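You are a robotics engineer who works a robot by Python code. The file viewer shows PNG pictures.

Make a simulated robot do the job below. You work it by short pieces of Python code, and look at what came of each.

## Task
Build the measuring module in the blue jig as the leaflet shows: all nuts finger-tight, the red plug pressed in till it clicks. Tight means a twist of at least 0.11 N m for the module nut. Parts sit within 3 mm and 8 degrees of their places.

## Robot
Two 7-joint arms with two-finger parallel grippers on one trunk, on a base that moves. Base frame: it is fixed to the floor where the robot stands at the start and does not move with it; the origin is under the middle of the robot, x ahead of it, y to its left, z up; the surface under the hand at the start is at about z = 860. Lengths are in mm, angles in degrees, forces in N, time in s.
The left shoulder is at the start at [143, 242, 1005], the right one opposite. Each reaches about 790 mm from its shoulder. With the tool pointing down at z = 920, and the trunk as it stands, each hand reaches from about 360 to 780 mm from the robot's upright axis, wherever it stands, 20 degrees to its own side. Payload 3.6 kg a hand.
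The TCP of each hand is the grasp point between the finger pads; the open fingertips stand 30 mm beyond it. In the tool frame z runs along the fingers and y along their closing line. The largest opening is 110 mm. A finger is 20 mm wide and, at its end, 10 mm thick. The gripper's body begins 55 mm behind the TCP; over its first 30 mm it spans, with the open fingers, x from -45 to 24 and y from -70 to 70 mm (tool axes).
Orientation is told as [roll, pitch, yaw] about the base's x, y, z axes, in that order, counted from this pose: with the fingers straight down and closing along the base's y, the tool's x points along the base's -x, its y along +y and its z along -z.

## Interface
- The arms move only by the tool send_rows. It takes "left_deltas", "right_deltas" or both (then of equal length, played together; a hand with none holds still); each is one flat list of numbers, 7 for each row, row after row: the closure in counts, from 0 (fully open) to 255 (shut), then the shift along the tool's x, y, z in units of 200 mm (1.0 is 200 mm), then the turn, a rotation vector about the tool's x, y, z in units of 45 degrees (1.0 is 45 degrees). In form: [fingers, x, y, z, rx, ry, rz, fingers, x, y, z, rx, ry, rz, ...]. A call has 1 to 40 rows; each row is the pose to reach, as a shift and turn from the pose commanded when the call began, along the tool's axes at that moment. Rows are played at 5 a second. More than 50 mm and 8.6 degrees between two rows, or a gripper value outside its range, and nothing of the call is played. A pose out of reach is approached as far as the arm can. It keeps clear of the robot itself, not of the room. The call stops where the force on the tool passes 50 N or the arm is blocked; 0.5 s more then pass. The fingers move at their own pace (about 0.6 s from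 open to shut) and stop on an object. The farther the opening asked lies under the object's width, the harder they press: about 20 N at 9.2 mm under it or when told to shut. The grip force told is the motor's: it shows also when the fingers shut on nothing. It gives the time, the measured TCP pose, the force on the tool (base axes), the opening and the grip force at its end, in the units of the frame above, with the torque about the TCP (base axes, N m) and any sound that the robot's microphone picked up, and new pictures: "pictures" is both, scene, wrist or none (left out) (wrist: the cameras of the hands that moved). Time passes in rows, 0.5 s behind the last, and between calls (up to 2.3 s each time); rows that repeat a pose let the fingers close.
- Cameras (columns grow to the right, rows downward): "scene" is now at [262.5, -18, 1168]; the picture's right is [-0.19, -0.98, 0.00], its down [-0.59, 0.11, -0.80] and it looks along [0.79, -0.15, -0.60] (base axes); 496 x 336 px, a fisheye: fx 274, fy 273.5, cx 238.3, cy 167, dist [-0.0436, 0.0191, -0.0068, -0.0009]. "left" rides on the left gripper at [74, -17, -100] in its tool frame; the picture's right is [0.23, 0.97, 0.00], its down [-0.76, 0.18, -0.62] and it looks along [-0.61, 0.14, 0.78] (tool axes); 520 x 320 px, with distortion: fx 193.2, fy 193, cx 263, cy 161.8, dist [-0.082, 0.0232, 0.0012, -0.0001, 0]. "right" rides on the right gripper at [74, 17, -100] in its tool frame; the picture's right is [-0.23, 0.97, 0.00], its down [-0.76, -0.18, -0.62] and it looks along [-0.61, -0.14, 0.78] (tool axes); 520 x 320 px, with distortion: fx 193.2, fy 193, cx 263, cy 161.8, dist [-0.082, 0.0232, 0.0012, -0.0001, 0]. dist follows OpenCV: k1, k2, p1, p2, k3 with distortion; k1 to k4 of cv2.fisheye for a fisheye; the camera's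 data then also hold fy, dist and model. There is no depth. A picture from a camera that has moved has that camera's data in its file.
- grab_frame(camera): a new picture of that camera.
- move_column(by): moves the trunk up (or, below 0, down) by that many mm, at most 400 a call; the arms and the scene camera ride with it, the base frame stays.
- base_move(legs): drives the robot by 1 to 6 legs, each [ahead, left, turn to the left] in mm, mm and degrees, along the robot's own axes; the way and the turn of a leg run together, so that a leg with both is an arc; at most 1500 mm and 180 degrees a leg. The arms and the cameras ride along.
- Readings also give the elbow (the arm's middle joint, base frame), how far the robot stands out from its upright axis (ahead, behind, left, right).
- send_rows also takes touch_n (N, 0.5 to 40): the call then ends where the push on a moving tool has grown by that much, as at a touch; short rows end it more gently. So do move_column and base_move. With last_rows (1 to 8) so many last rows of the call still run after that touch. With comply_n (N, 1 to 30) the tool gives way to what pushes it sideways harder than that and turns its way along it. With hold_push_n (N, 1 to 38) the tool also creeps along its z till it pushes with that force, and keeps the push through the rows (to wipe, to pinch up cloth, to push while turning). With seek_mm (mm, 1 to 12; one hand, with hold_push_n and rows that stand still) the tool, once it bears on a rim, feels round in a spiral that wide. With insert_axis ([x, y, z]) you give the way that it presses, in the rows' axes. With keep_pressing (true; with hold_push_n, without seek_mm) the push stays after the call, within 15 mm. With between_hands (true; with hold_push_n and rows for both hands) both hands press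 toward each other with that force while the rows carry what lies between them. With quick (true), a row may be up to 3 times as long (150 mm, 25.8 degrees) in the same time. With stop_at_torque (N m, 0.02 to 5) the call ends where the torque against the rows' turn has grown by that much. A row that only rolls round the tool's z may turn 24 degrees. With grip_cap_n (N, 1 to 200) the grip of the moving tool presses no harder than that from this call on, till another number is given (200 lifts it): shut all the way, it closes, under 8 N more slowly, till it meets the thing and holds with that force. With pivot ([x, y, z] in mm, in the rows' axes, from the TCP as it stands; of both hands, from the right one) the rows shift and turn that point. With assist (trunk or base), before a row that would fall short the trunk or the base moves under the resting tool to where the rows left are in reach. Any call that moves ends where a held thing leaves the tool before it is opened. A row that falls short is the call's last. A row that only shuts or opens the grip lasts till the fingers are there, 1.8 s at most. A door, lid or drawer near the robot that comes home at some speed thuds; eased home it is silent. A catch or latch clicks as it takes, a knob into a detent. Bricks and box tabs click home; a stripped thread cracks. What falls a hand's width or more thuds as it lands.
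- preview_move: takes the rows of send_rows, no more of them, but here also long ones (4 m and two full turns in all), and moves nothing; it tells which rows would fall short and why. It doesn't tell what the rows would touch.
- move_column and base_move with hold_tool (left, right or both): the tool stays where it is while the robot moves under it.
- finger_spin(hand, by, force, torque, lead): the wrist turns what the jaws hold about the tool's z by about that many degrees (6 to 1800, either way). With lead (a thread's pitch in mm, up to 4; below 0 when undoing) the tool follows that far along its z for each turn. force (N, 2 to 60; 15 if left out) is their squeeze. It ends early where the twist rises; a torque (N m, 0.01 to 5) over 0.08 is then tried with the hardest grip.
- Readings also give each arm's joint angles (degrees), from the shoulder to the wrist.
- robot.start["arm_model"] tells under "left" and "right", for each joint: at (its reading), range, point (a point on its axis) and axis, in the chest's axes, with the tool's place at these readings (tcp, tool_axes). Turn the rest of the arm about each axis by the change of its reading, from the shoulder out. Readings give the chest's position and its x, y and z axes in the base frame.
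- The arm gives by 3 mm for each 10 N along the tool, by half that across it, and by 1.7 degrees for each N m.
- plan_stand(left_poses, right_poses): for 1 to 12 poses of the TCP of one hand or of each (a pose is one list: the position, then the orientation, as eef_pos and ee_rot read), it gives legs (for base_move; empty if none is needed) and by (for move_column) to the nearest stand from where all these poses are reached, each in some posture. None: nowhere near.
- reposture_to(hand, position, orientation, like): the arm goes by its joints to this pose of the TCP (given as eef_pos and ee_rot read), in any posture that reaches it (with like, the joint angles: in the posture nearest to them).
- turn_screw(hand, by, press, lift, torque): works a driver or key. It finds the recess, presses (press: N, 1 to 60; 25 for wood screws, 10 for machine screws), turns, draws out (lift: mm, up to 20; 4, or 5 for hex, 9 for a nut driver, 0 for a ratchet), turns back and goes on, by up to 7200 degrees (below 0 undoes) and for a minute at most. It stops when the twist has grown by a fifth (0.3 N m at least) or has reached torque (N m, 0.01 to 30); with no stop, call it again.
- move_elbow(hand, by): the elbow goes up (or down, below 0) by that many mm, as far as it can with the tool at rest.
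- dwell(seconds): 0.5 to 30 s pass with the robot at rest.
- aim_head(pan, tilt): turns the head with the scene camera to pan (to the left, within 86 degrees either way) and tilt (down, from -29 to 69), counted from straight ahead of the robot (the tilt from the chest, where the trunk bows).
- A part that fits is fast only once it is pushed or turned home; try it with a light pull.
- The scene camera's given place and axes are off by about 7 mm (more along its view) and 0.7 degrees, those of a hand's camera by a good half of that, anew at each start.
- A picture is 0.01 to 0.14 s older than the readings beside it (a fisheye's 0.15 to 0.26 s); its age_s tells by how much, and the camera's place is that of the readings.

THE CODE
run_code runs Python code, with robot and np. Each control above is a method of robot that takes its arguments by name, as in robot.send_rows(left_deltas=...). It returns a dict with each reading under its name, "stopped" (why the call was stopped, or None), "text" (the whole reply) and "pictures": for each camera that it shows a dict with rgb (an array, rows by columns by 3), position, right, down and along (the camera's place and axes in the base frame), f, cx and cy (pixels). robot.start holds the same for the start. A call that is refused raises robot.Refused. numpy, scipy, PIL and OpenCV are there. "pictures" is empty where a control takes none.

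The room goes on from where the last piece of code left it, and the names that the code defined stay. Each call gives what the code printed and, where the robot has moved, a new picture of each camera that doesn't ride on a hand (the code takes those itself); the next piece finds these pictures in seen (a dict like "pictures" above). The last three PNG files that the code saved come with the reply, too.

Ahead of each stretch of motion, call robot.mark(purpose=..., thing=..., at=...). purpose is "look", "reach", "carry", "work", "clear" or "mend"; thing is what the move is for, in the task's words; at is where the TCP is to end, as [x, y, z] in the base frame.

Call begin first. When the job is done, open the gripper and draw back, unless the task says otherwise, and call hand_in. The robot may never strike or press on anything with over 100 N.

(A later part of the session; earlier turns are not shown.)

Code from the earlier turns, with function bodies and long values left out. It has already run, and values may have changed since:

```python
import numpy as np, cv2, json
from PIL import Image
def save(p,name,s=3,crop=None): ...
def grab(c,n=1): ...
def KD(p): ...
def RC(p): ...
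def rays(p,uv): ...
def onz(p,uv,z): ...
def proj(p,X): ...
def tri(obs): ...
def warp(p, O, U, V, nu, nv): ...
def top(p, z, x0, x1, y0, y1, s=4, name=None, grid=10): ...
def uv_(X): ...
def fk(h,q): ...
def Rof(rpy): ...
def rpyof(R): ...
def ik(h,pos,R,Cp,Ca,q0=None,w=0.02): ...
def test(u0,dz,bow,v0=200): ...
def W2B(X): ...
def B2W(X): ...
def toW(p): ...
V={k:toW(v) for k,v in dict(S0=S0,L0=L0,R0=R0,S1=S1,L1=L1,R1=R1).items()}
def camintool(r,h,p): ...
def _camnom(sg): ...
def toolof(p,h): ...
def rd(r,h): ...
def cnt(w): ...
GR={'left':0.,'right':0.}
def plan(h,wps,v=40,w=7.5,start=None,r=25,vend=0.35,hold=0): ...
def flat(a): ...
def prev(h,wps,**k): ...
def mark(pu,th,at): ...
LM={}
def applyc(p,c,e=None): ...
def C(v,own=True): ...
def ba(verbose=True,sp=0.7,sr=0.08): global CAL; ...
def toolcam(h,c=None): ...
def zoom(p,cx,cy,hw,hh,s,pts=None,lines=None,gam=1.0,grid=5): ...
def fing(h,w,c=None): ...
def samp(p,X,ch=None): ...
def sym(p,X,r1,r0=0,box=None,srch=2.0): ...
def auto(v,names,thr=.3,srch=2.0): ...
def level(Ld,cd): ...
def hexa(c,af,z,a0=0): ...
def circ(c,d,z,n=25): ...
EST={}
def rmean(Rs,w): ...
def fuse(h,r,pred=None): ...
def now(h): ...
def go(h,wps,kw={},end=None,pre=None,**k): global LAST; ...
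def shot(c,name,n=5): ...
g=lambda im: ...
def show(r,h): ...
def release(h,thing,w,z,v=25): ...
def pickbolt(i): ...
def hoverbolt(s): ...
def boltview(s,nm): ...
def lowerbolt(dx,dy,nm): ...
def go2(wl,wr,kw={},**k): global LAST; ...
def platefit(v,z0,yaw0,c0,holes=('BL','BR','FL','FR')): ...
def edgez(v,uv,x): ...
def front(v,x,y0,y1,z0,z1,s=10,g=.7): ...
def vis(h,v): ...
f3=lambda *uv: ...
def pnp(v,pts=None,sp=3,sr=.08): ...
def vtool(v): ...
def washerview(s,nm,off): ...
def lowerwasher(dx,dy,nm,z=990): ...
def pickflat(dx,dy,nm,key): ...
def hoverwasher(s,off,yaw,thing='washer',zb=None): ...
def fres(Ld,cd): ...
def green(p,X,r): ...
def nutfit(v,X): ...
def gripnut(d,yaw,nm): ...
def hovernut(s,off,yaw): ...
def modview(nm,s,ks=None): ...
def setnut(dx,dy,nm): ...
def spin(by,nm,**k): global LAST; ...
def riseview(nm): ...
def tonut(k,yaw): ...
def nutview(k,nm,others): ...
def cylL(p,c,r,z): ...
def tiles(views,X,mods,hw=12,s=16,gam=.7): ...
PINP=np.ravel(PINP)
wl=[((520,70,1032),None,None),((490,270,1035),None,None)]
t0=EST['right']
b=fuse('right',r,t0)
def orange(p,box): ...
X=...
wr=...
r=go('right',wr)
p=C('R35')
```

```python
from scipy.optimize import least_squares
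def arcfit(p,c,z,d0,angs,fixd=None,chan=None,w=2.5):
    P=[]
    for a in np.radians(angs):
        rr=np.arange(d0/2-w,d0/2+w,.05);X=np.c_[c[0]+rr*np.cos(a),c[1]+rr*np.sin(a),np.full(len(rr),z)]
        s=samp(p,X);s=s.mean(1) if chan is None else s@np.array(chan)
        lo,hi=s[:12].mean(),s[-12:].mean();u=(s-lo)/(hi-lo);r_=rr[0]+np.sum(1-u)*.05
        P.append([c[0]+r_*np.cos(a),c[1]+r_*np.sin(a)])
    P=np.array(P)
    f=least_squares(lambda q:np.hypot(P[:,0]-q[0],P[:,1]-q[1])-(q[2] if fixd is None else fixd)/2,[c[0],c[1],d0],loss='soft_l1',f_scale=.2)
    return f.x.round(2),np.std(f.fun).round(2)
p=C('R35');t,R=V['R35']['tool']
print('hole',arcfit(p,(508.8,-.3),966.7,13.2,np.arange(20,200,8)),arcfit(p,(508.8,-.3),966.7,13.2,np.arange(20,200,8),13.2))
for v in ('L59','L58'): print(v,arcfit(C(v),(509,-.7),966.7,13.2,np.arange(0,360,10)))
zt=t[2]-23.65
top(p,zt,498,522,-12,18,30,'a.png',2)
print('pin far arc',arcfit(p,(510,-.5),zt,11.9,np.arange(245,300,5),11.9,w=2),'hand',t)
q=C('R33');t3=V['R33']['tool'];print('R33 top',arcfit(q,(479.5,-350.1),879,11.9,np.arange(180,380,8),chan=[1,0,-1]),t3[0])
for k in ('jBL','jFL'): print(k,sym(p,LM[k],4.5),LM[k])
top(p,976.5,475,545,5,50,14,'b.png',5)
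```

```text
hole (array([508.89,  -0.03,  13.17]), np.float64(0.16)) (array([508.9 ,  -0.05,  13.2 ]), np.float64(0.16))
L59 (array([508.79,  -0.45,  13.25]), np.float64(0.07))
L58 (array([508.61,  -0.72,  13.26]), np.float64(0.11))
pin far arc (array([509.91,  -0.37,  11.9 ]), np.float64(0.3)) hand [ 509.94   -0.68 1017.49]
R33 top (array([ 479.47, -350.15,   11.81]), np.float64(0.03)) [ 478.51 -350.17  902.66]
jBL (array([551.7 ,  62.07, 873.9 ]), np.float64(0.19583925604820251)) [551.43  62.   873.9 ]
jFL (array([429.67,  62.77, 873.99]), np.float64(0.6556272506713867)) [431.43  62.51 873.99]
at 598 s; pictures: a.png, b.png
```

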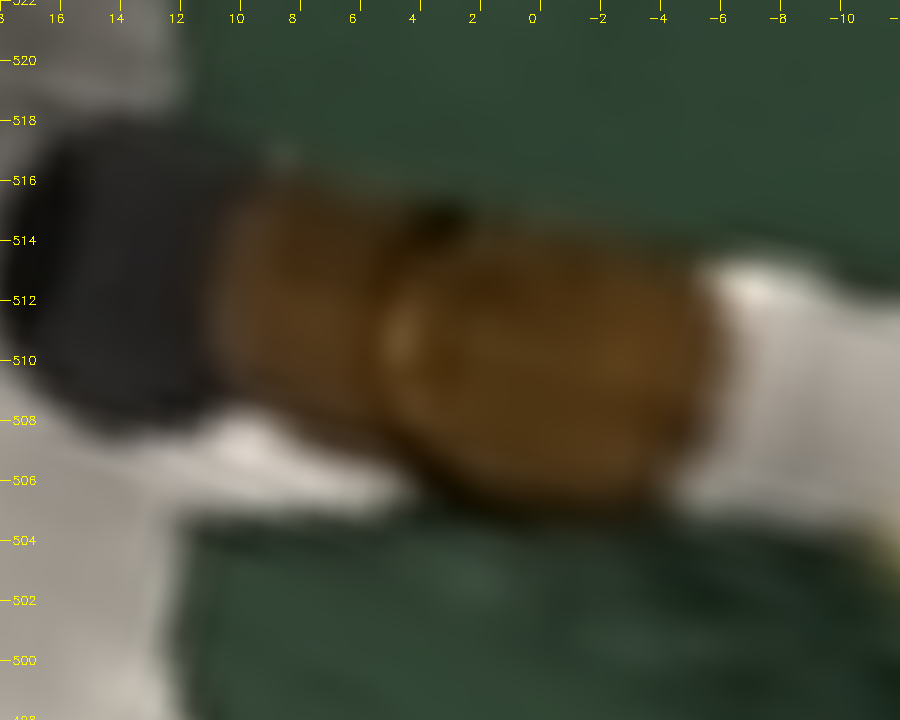

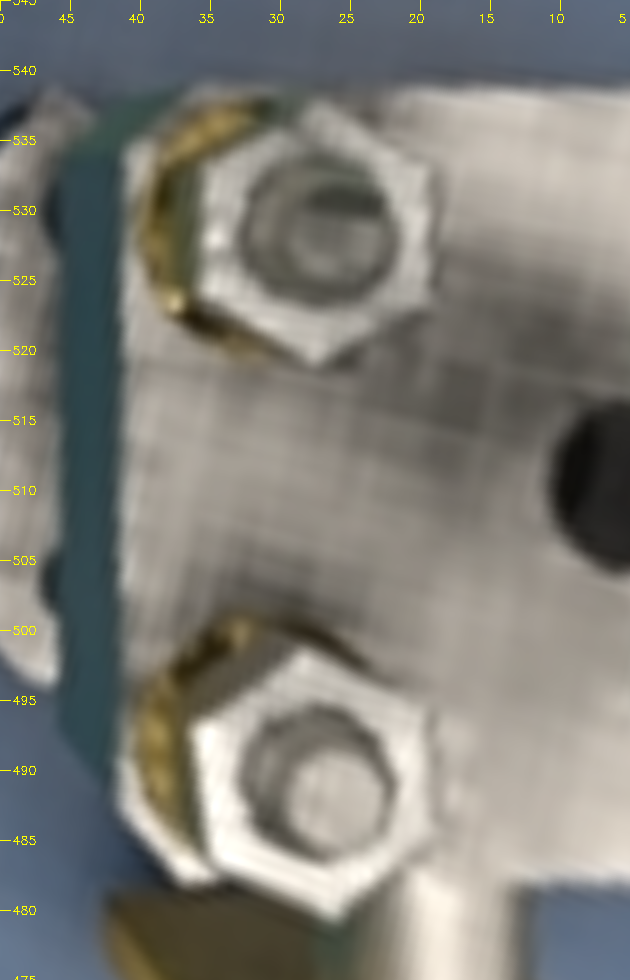

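```python
t=EST['right'][0];tg=t[:2]+[-1.05,.4]
r=go('right',[((*tg,1004),(0,0,-90),None,6)])
def holeview(nm,zb=35.05,d=11.9):
    shot('right',nm,10);p=C(nm);t,R=V[nm]['tool'];c=t+R@np.array([.2,0,zb])
    Image.fromarray(zoom(p,258,130,22,20,24,lines=[cylL(p,[508.9,-.05],13.2,966.7),cylL(p,c,d,c[2])],gam=.55)).save('a.png')
    top(p,966.7,495,523,-16,14,30,'b.png',2);print('hand',t,'part bottom',c)
    top(p,976.5,475,545,5,50,14,'c.png',5)
holeview('R36')
```

```text
[right] t=599.3 pos [ 509.78    0.64 1003.7 ] rpy [ -0.2   0.  -90.2] F [-0.08  0.18  0.  ] T [-0.02  0.01  0.  ] open 11.3 grip 19.9 q [114.5, 10.0, -89.7, 84.1, -116.6, 114.5, -53.7] []
   est [ 509.4     0.05 1003.63] [ -0.1    0.02 -90.11] cam [ 510.04   -0.16 1002.58] target [ 508.89   -0.28 1004.  ] rows 4
hand [ 509.4     0.05 1003.63] part bottom [509.34   0.26 968.58]
at 599 s; pictures: scene, a.png, b.png, c.png
```

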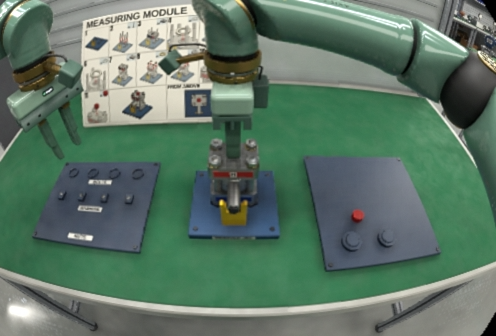

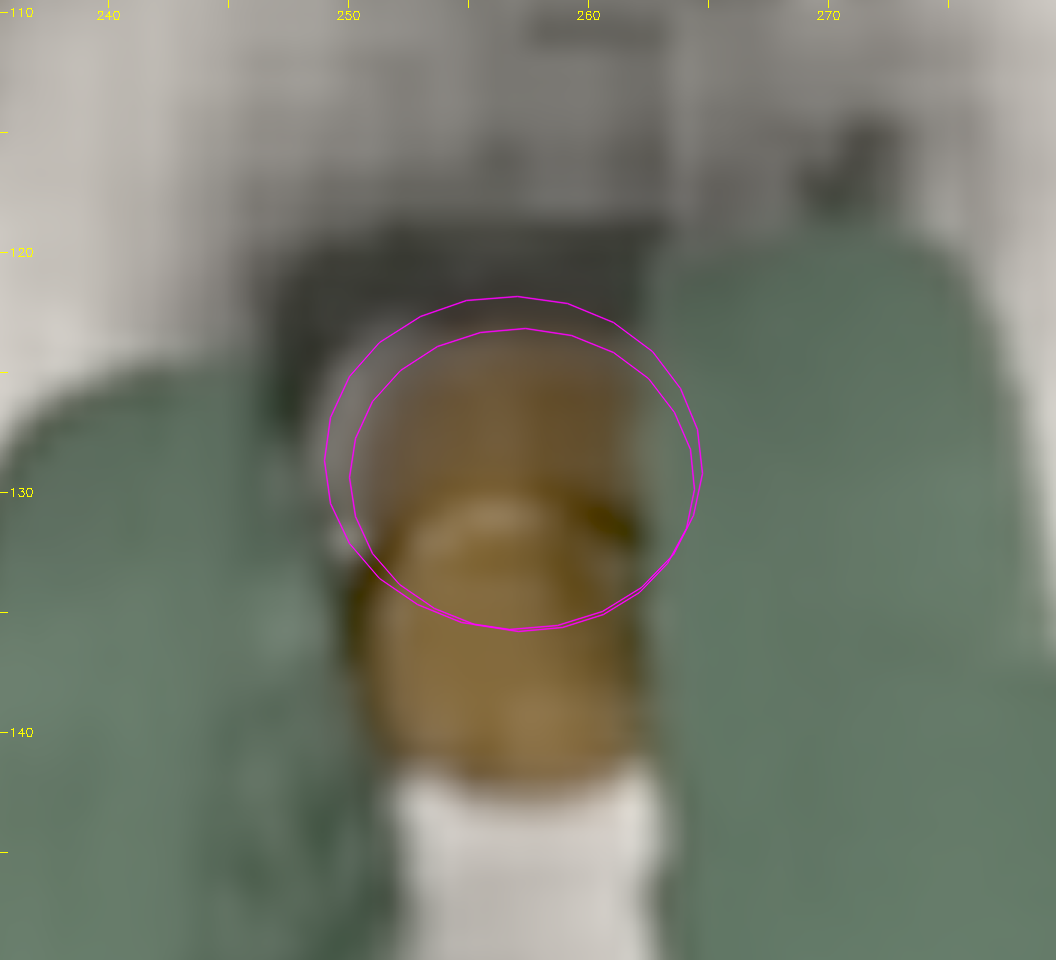

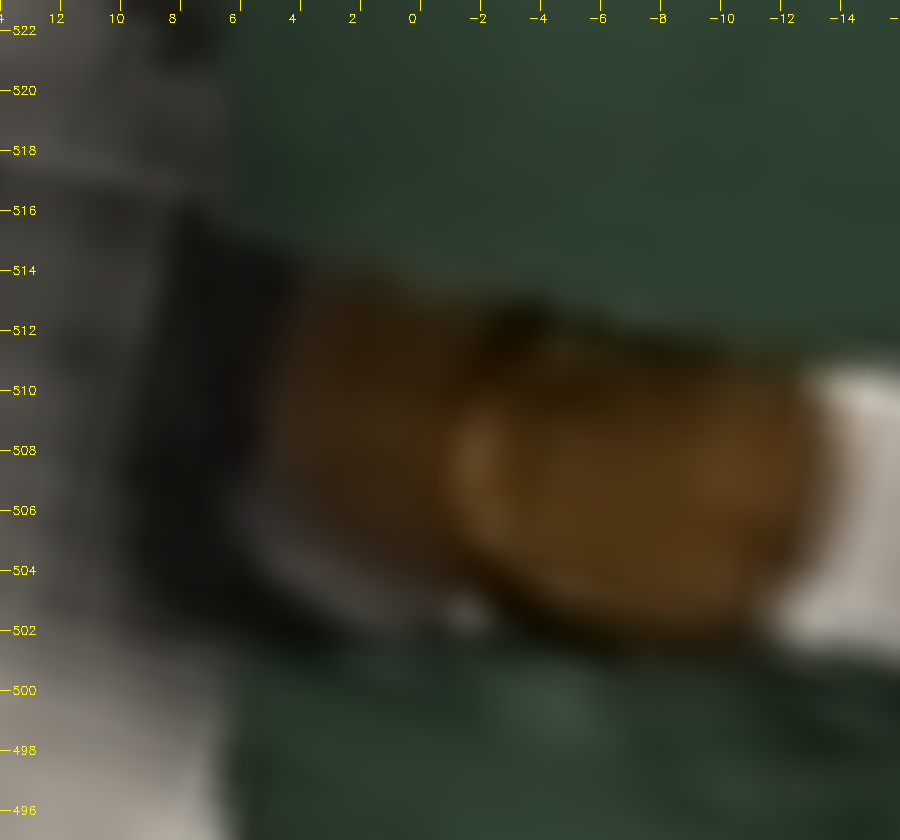

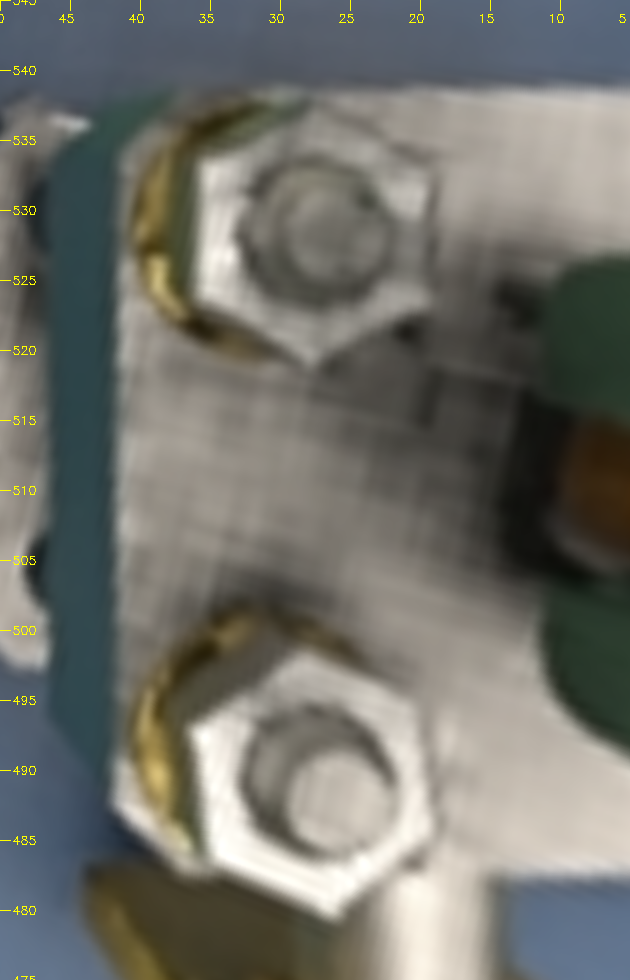

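```python
t=EST['right'][0];tg=t[:2]+[-.55,-.15]
r=go('right',[((*tg,t[2]-.7),None,None,1.0),((*tg,997.3),None,None,1.2)],kw=dict(touch_n=2),r=.3)
holeview('R37')
```

```text
[right] t=600.9 pos [508.55  -0.32 998.9 ] rpy [ -0.1   0.  -90.1] F [-0.75  0.23  0.2 ] T [-0.    0.01  0.01] open 11.3 grip 20.4 q [113.8, 10.2, -89.8, 84.7, -116.9, 113.9, -53.0] []
   est [508.75  -0.11 997.95] [ -0.11   0.03 -90.14] cam [508.83   0.26 997.93] target [508.85  -0.1  997.3 ] rows 7
hand [508.75  -0.11 997.95] part bottom [508.68   0.11 962.9 ]
at 601 s; pictures: scene, a.png, b.png, c.png
```

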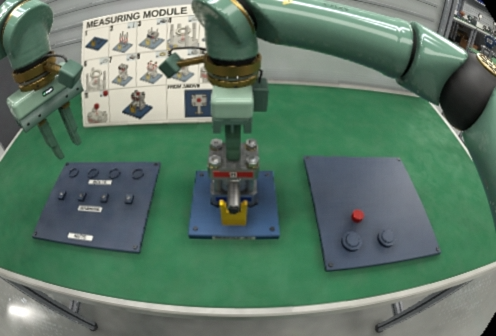

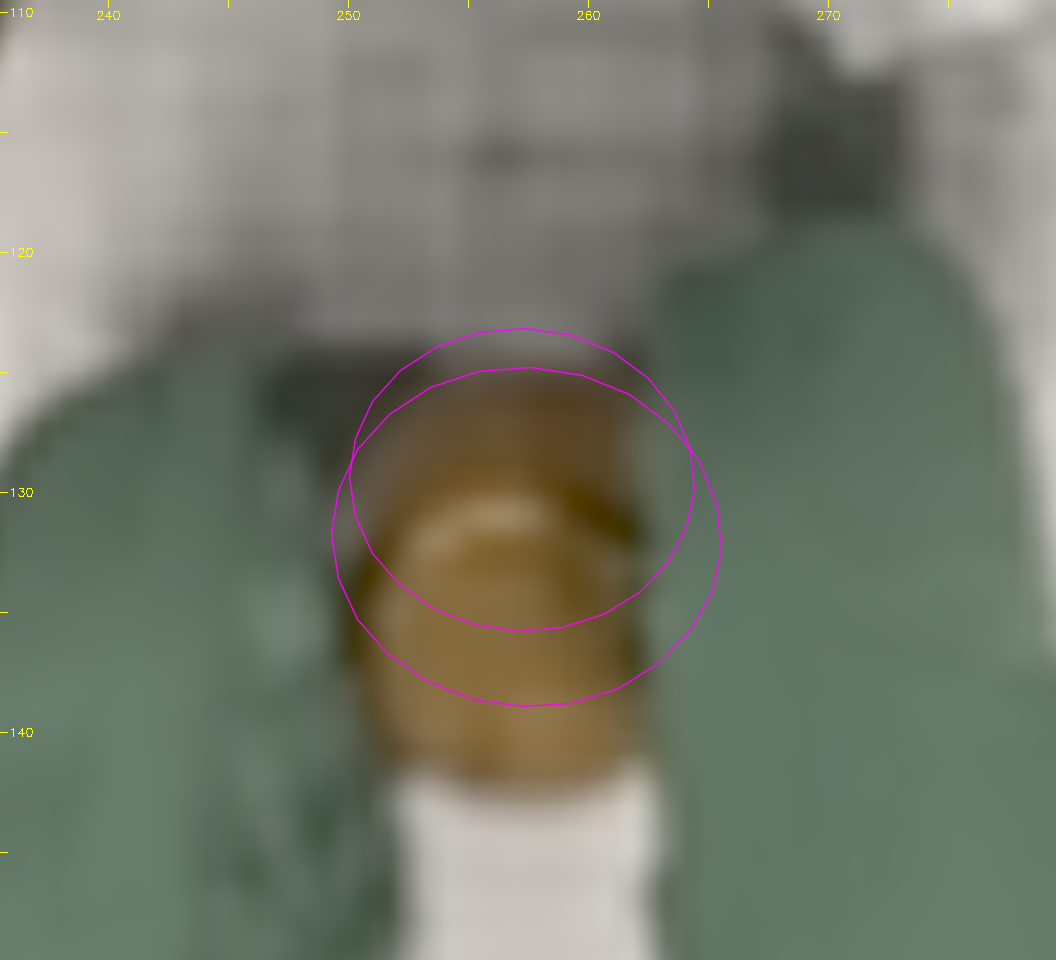

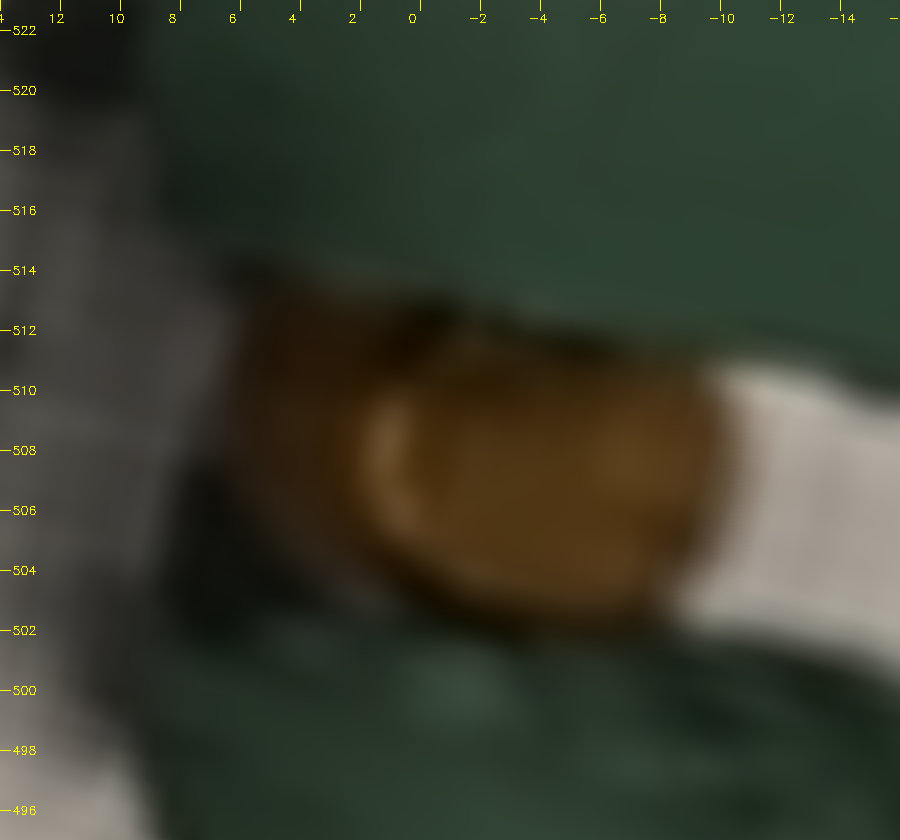

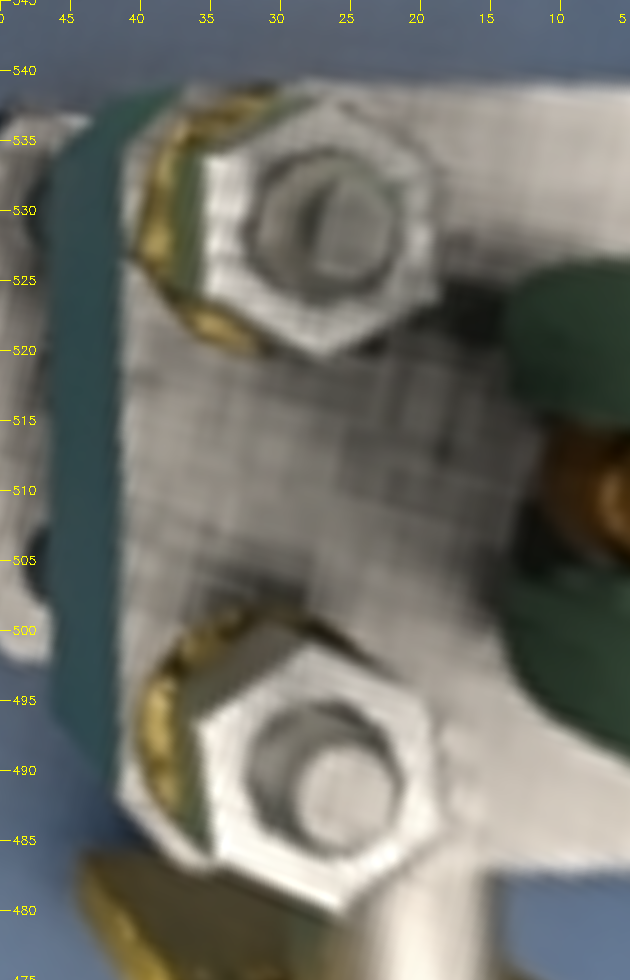

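```python
r=release('right','pin',22,1024,v=15);print(r['text'][-200:])
shot('right','R38',10);p=C('R38')
Image.fromarray(zoom(p,257,118,22,20,22,lines=[cylL(p,[508.9,-.05],13.2,966.7),cylL(p,[508.9,-.05],11.9,959.9)],gam=.5)).save('a.png')
s=shot('scene','S38',8);Image.fromarray(front('S38',509,-45,45,930,1000,10)).save('b.png')
print(arcfit(p,(508.8,-.3),966.7,13.2,np.arange(0,200,8)),EST['right'][0])
```

```text
[right] t=602.4 pos [ 507.85    0.58 1023.8 ] rpy [  0.2  -0.1 -90.2] F [ 0.22 -0.01  0.2 ] T [ 0.05 -0.02  0.02] open 22.1 grip 0.1 q [117.0, 9.8, -89.4, 83.5, -115.4, 116.0, -54.7] []
   est [ 508.46   -0.   1023.85] [  0.03  -0.02 -90.17] cam [ 508.82   -0.77 1023.56] target [ 508.75   -0.11 1024.  ] rows 4
stands out: [566.0, 320.0, 548.0, 324.0]
chest position: [302.6, 87.9, 1114.0]
chest axes: [[0.894, -0.3886, -0.2229], [0.3986, 0.9171, -0.0002], [0.2045, -0.0887, 0.9748]]
head pan, tilt: [0.0, 45.9]
(array([509.45,  -1.1 ,  14.54]), np.float64(0.49)) [ 508.46   -0.   1023.85]
at 602 s; pictures: scene, a.png, b.png
```

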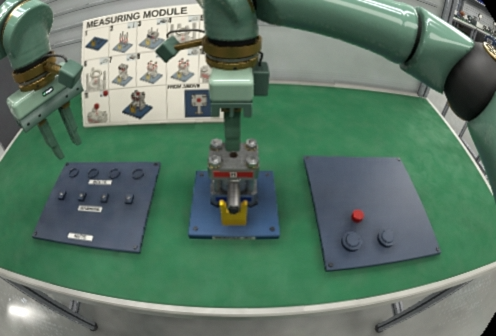

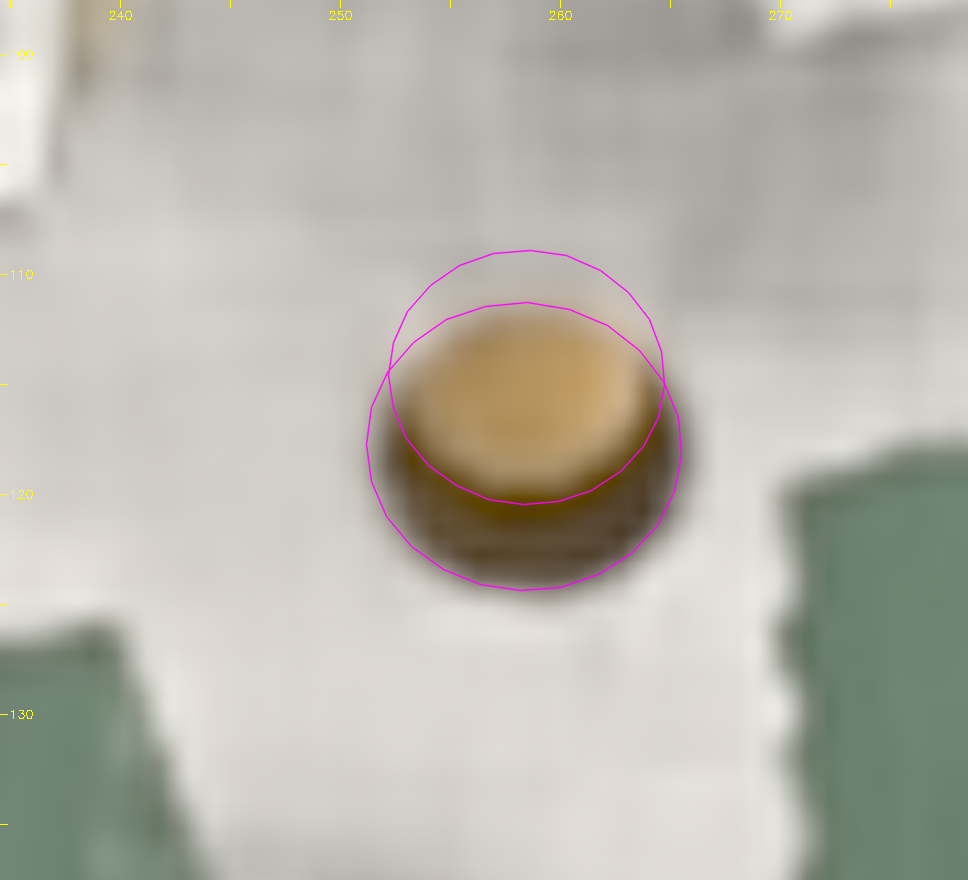

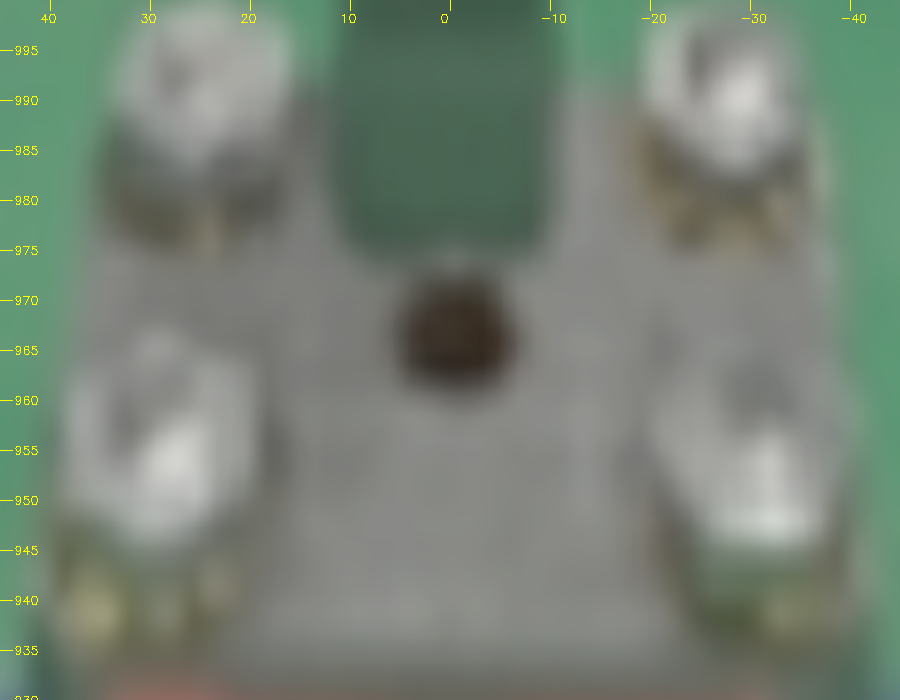

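```python
def redtop(v,X,hw=26):
    q=C(v);u=proj(q,np.array([X]))[0];f=q['f32'];H,W=f.shape[:2]
    vv,uu=np.mgrid[:H,:W];box=(abs(uu-u[0])<hw)&(abs(vv-u[1])<hw)
    red=(f[...,0]-f[...,2]>35)&box;hi=np.percentile(f[...,0][red],75)
    m=np.clip((f[...,0]-hi*.55)/(hi*.35),0,1)*np.clip((f[...,0]-f[...,2]-10)/(0.7*np.median((f[...,0]-f[...,2])[red&(f[...,0]>hi*.9)])),0,1)*box
    return np.array([(uu*m).sum(),(vv*m).sum()])/m.sum()
ob=[(C(v),redtop(v,[445,-219,884])) for v in ('R16','R21','R22','R19','R26','L57','L58','L59')]
ob+= [(C(v),redtop(v,[445,-219,884],10)) for v in ('S38',)]
PL,res=tri(ob);print(PL,res)
Image.fromarray(tiles(['R10','R16','R17','R21','R22','R19','R26','R8'],[PL[0],PL[1],PL[2]-4],[(22,PL[2]),(22,PL[2]-9.8),(12.5,867.6)],hw=24,s=8)).save('a.png')
Image.fromarray(tiles(['S0','S1','S2','S38'],[PL[0],PL[1],PL[2]-6],[(22,PL[2]),(22,PL[2]-9.8),(12.5,867.6)],hw=12,s=16)).save('b.png')
```

```text
[ 445.3  -218.36  885.25] [1.4, 0.2, 0.3, 1.0, 0.3, 0.9, 0.8, 0.3, 0.4]
at 602 s; pictures: a.png, b.png
```

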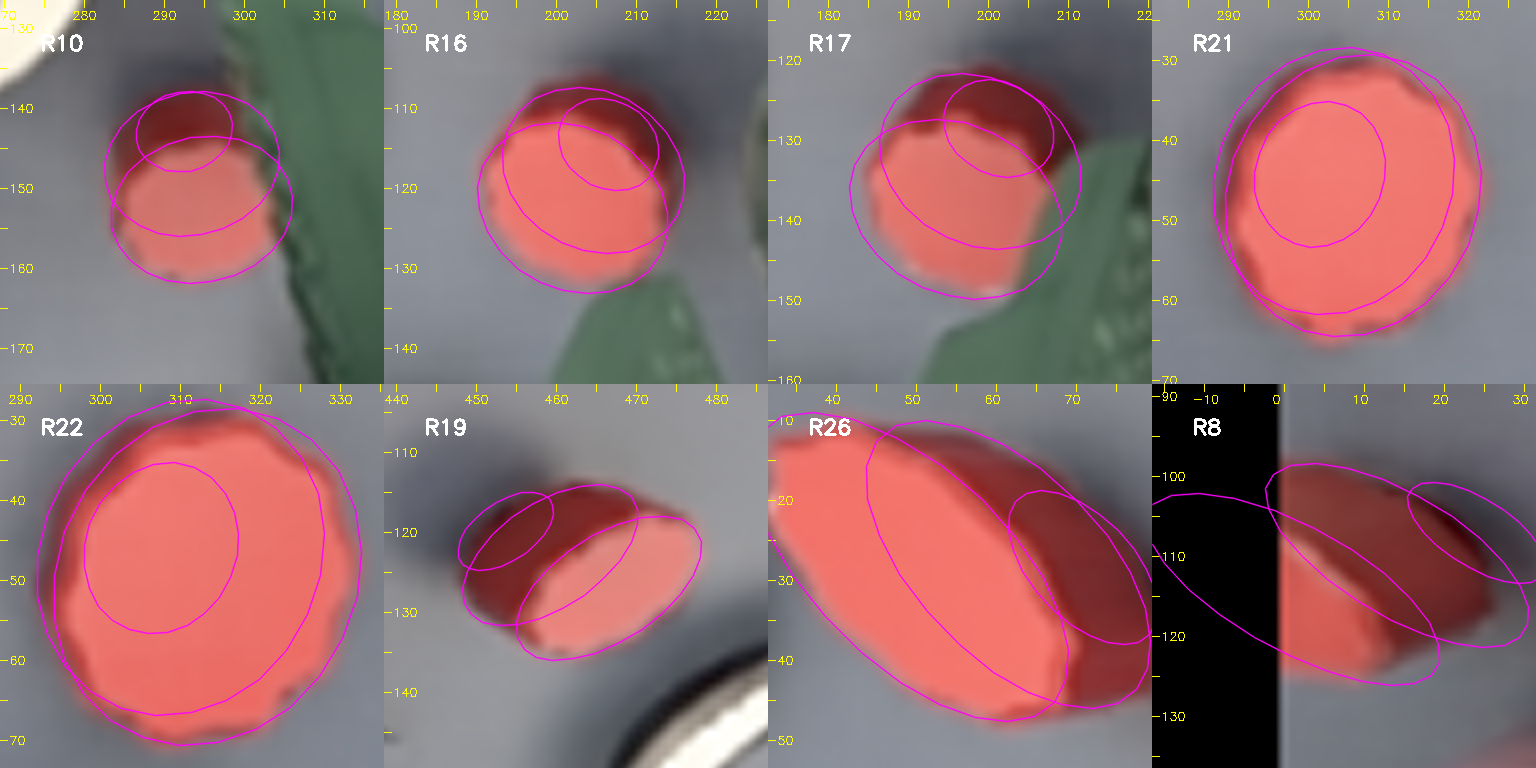

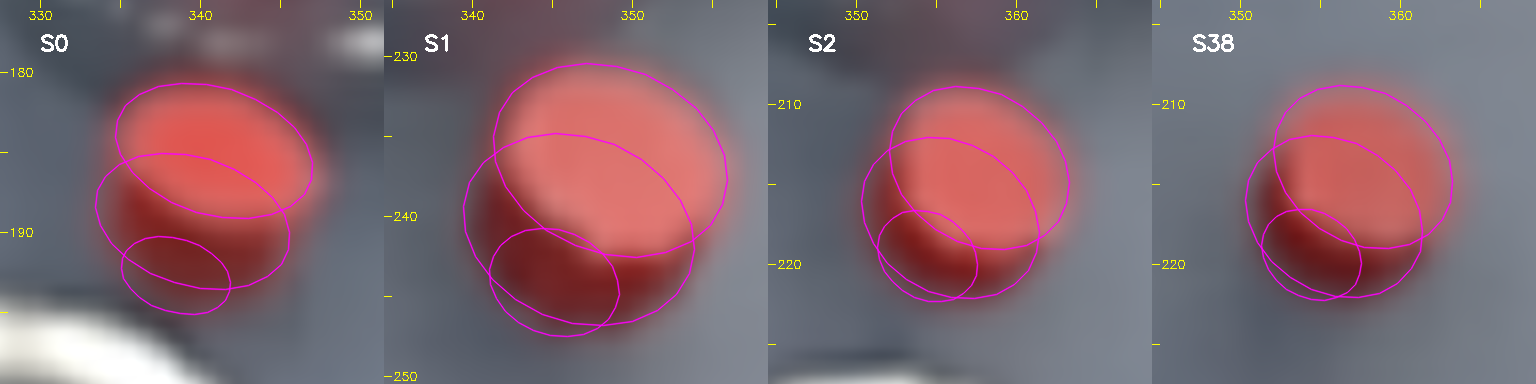

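```python
wr=[((500,-75,1026),None,30),((447,-212,985),(0,0,-90),36),((PL[0],PL[1],938),None,None,22)]
prev('right',wr+[((PL[0],PL[1],906),None,None)])
mark('reach','red plug',(PL[0],PL[1],908))
r=go('right',wr)
shot('right','R39',10);p=C('R39')
uv=redtop('R39',PL,20);X=np.ravel(onz(p,uv,885.25));print(uv,X,EST['right'][0])
Image.fromarray(zoom(p,258,120,36,30,15,lines=[cylL(p,X,21.5,885.25),cylL(p,X,21.5,874.5)],gam=.8)).save('a.png');top(p,885.25,425,465,-240,-198,20,'b.png',2)
```

```text
10 rows every row is in reach
[right] t=604.9 pos [ 445.95 -218.31  937.2 ] rpy [  0.2  -0.1 -90.2] F [-0.08  0.18  0.2 ] T [ 0.02 -0.01 -0.02] open 36.4 grip 0.0 q [109.5, 52.8, -93.7, 120.6, -120.7, 108.4, -57.3] []
   est [ 445.46 -218.38  937.8 ] [  0.1   -0.02 -90.13] cam [ 445.   -218.57  938.35] target [ 445.3  -218.36  938.  ] rows 10
[258.13 120.36] [ 445.85 -218.56  885.25] [ 445.46 -218.38  937.8 ]
at 605 s; pictures: scene, a.png, b.png
```

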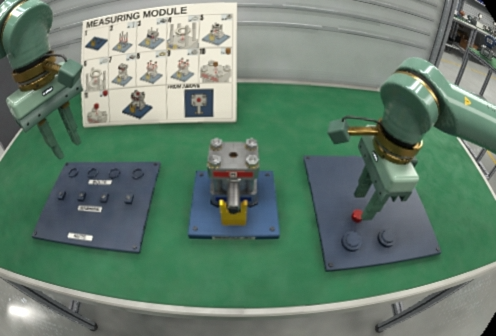

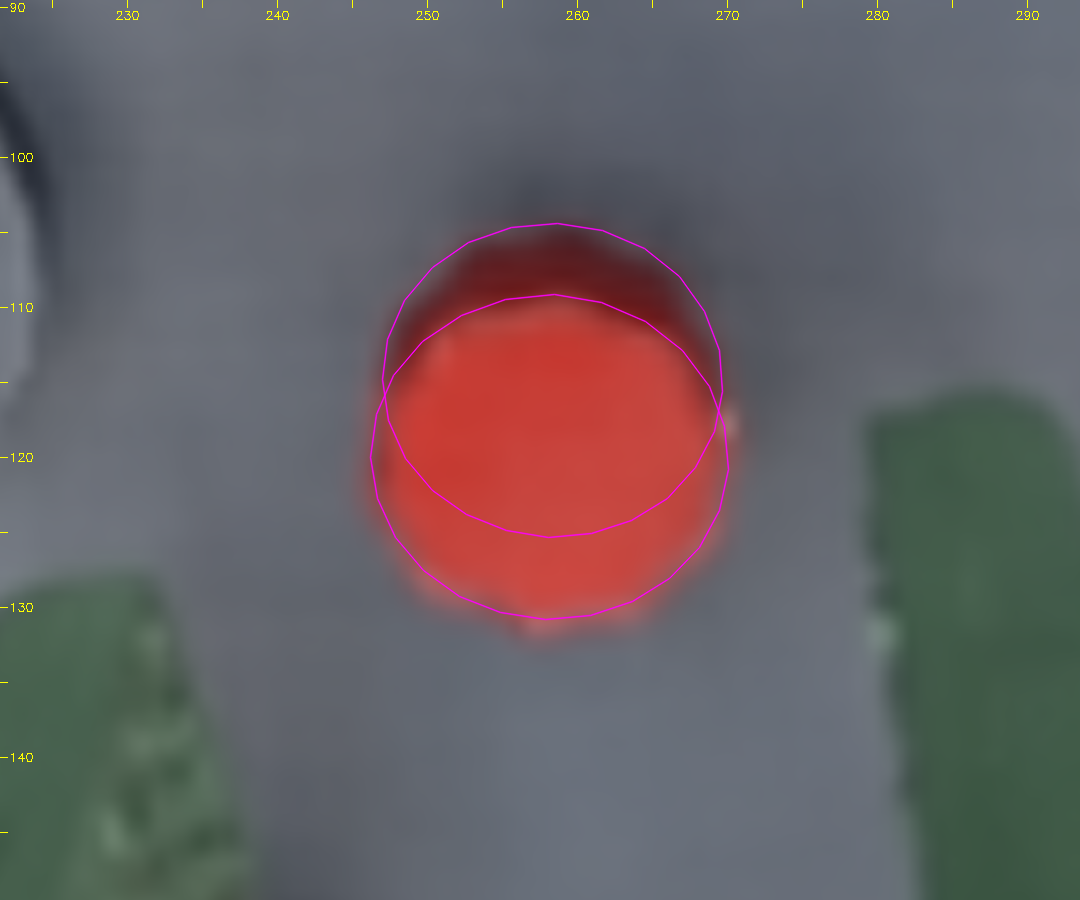

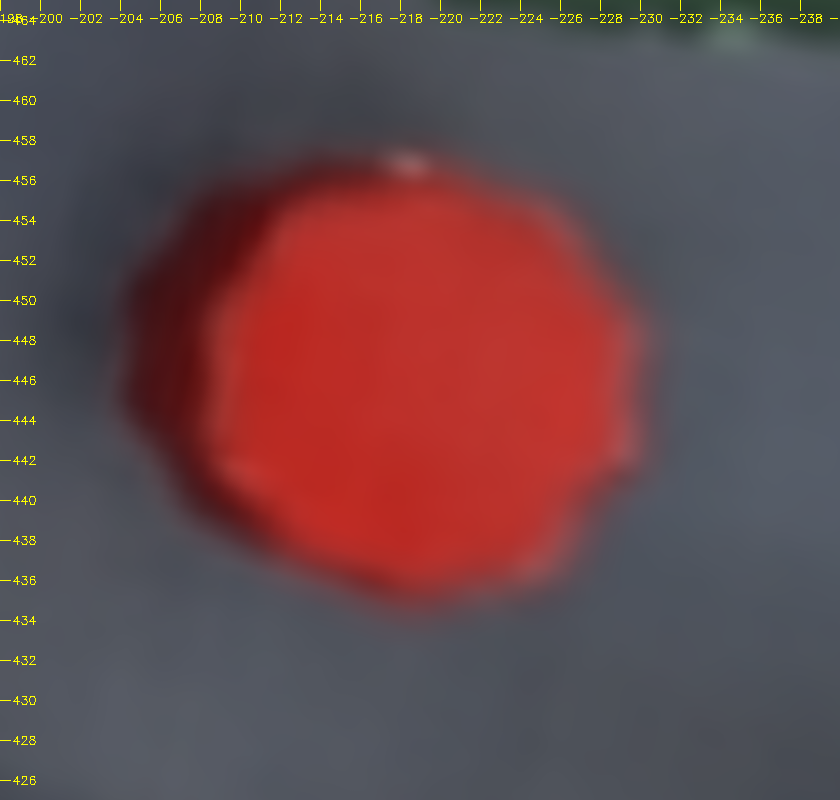

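```python
r=go('right',[((445.8,-218.8,907.8),None,30,10)])
shot('right','R40',10);p=C('R40');t,R=V['R40']['tool']
uv=redtop('R40',PL,22);X=np.ravel(onz(p,uv,885.25));off=R.T@(X-t);print(uv,X,off)
top(p,885.25,425,465,-240,-198,20,'b.png',2)
if abs(off[1])<1.6 and abs(off[0])<2.5:
    r=robot.send_rows(right_deltas=[255,0,0,0,0,0,0]);show(r,'right');GR['right']=255.
    t0=EST['right'];b=fuse('right',r,t0);print(EST['right'][0],b[0])
    shot('right','R41',10);p=C('R41');top(p,885.25,425,465,-240,-198,20,'c.png',2)
Image.fromarray(zoom(p,258,135,30,26,18,lines=[cylL(p,X,21.5,885.25),cylL(p,X,21.5,874.5)],gam=.8)).save('a.png')
```

```text
[right] t=606.2 pos [ 445.69 -218.2   908.7 ] rpy [  0.    0.  -89.8] F [ 0.23 -0.55  0.4 ] T [0.03 0.   0.  ] open 30.5 grip 0.1 q [105.7, 52.7, -95.1, 120.4, -123.0, 104.8, -56.0] []
   est [ 446.06 -218.64  908.09] [  0.02   0.   -89.99] cam [ 447.39 -219.04  907.77] target [ 445.8 -218.8  907.8] rows 5
[255.64 137.28] [ 445.15 -218.16  885.25] [ 0.48 -0.92 22.84]
[right] t=606.9 pos [ 445.6  -218.24  908.6 ] rpy [  0.    0.  -89.8] F [-0.04  0.85  0.4 ] T [-0.    0.01 -0.02] open 20.5 grip 19.7 q [105.7, 52.7, -95.1, 120.3, -123.0, 104.8, -56.0] []
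[ 446.13 -218.59  908.18] [ 447.26 -219.08  907.68]
at 607 s; pictures: scene, b.png, c.png, a.png
```

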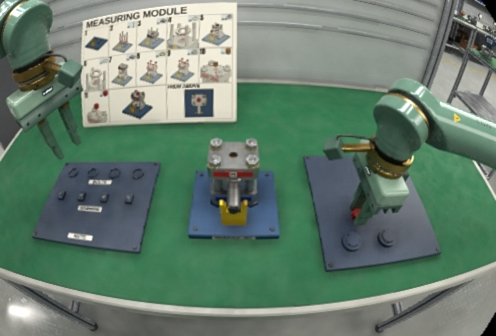

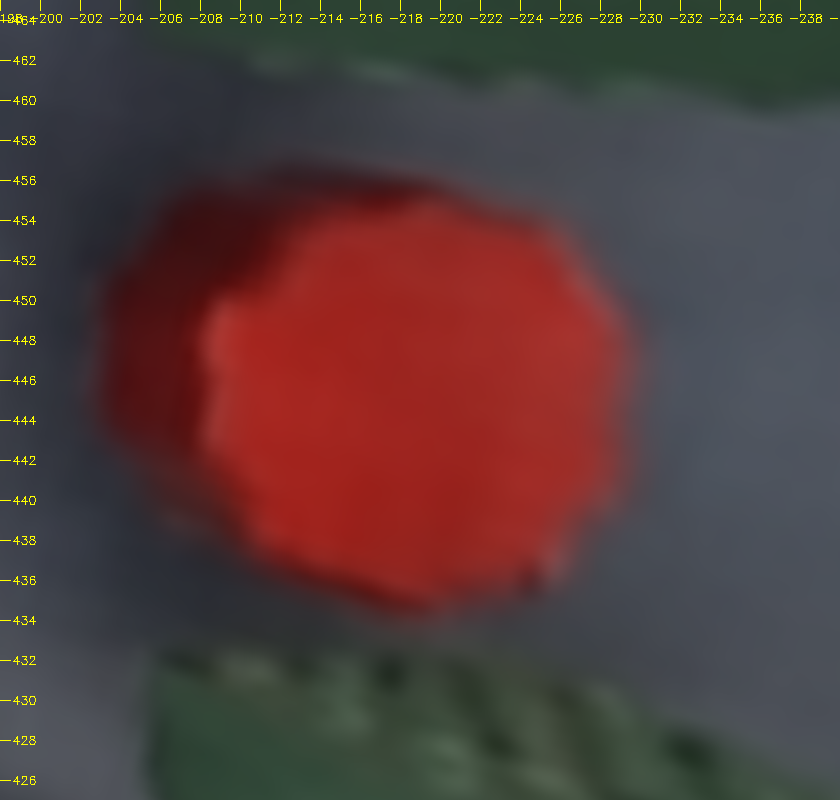

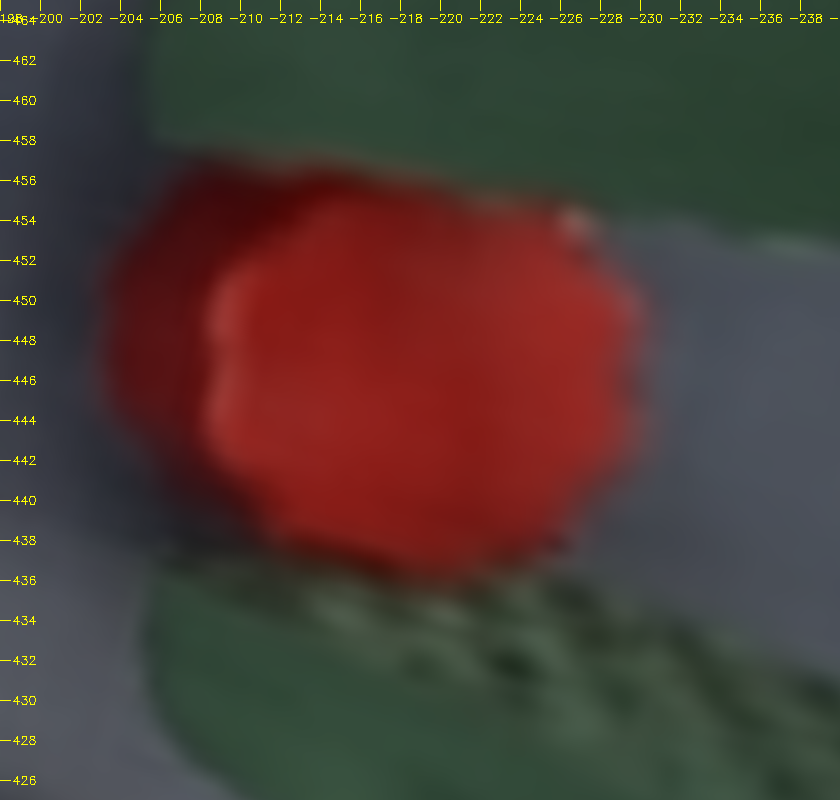

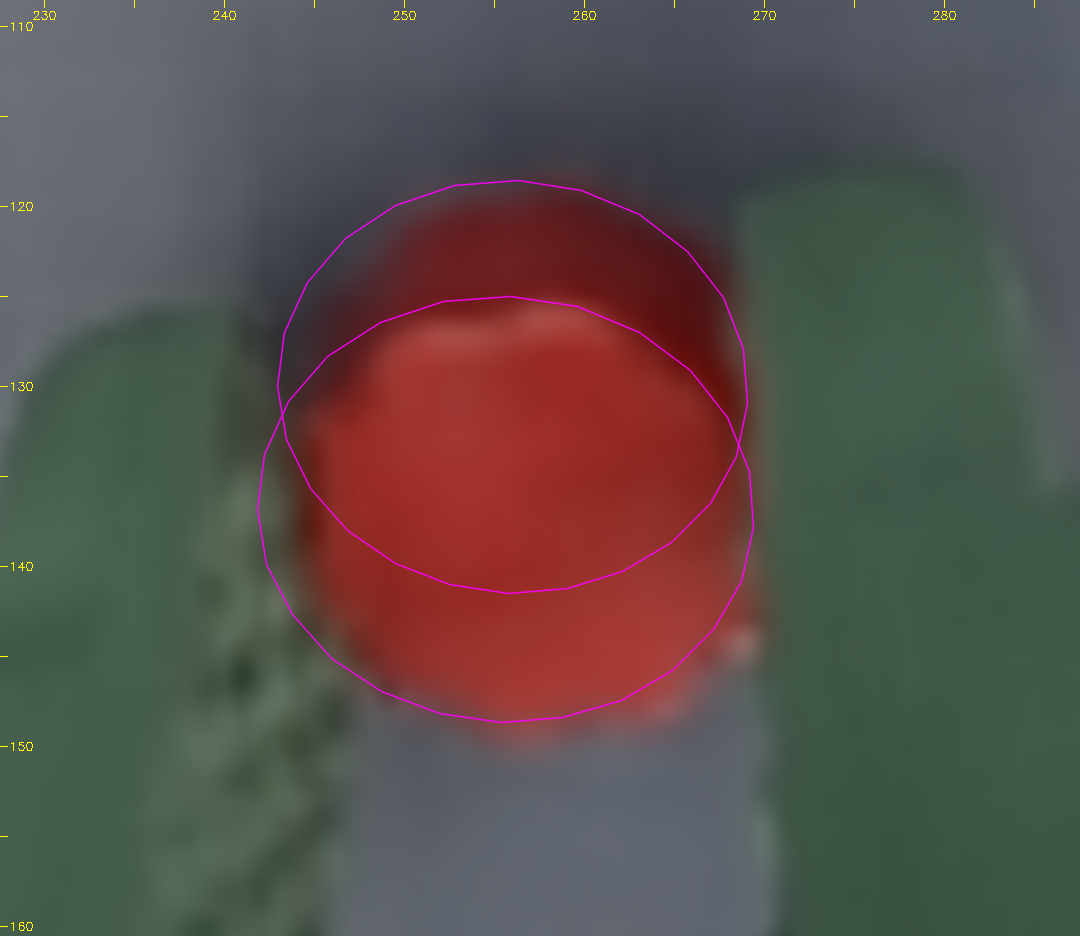

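```python
wr=[((446.5,-217,945),None,None,20),((495,-110,1042),(0,0,-90),None),((509.0,-12,1038),None,None,30),((508.8,0.2,1025),None,None,12)]
prev('right',wr+[((509,0,997),None,None)])
mark('carry','red plug',(509,0.2,1005))
r=go('right',wr)
shot('right','R42',10);p=C('R42');t,R=V['R42']['tool']
print('hand',t,'hole',arcfit(p,(508.9,-.1),966.7,13.2,np.arange(20,170,8),13.2,chan=[0,0,1]))
top(p,966.7,495,523,-16,14,30,'b.png',2);top(p,976.5,475,545,5,50,14,'c.png',5)
c=t+R@np.array([-.5,.2,22.9])
Image.fromarray(zoom(p,258,128,30,28,18,lines=[cylL(p,[508.9,-.05],13.2,966.7),cylL(p,c,21.5,c[2])],gam=.7)).save('a.png')
```

```text
13 rows every row is in reach
[right] t=609.6 pos [ 509.25    0.85 1024.5 ] rpy [  0.2  -0.2 -90.1] F [0.09 0.04 0.6 ] T [ 0.01 -0.01 -0.04] open 20.5 grip 20.1 q [117.7, 9.5, -90.1, 82.7, -114.4, 115.6, -55.3] []
   est [ 509.19    0.35 1024.59] [  0.09  -0.1  -90.04] cam [ 510.08   -0.18 1023.7 ] target [ 508.8    0.2 1025. ] rows 12
hand [ 509.19    0.35 1024.59] hole (array([508.24,  -0.46,  13.2 ]), np.float64(0.29))
at 610 s; pictures: scene, b.png, c.png, a.png
```

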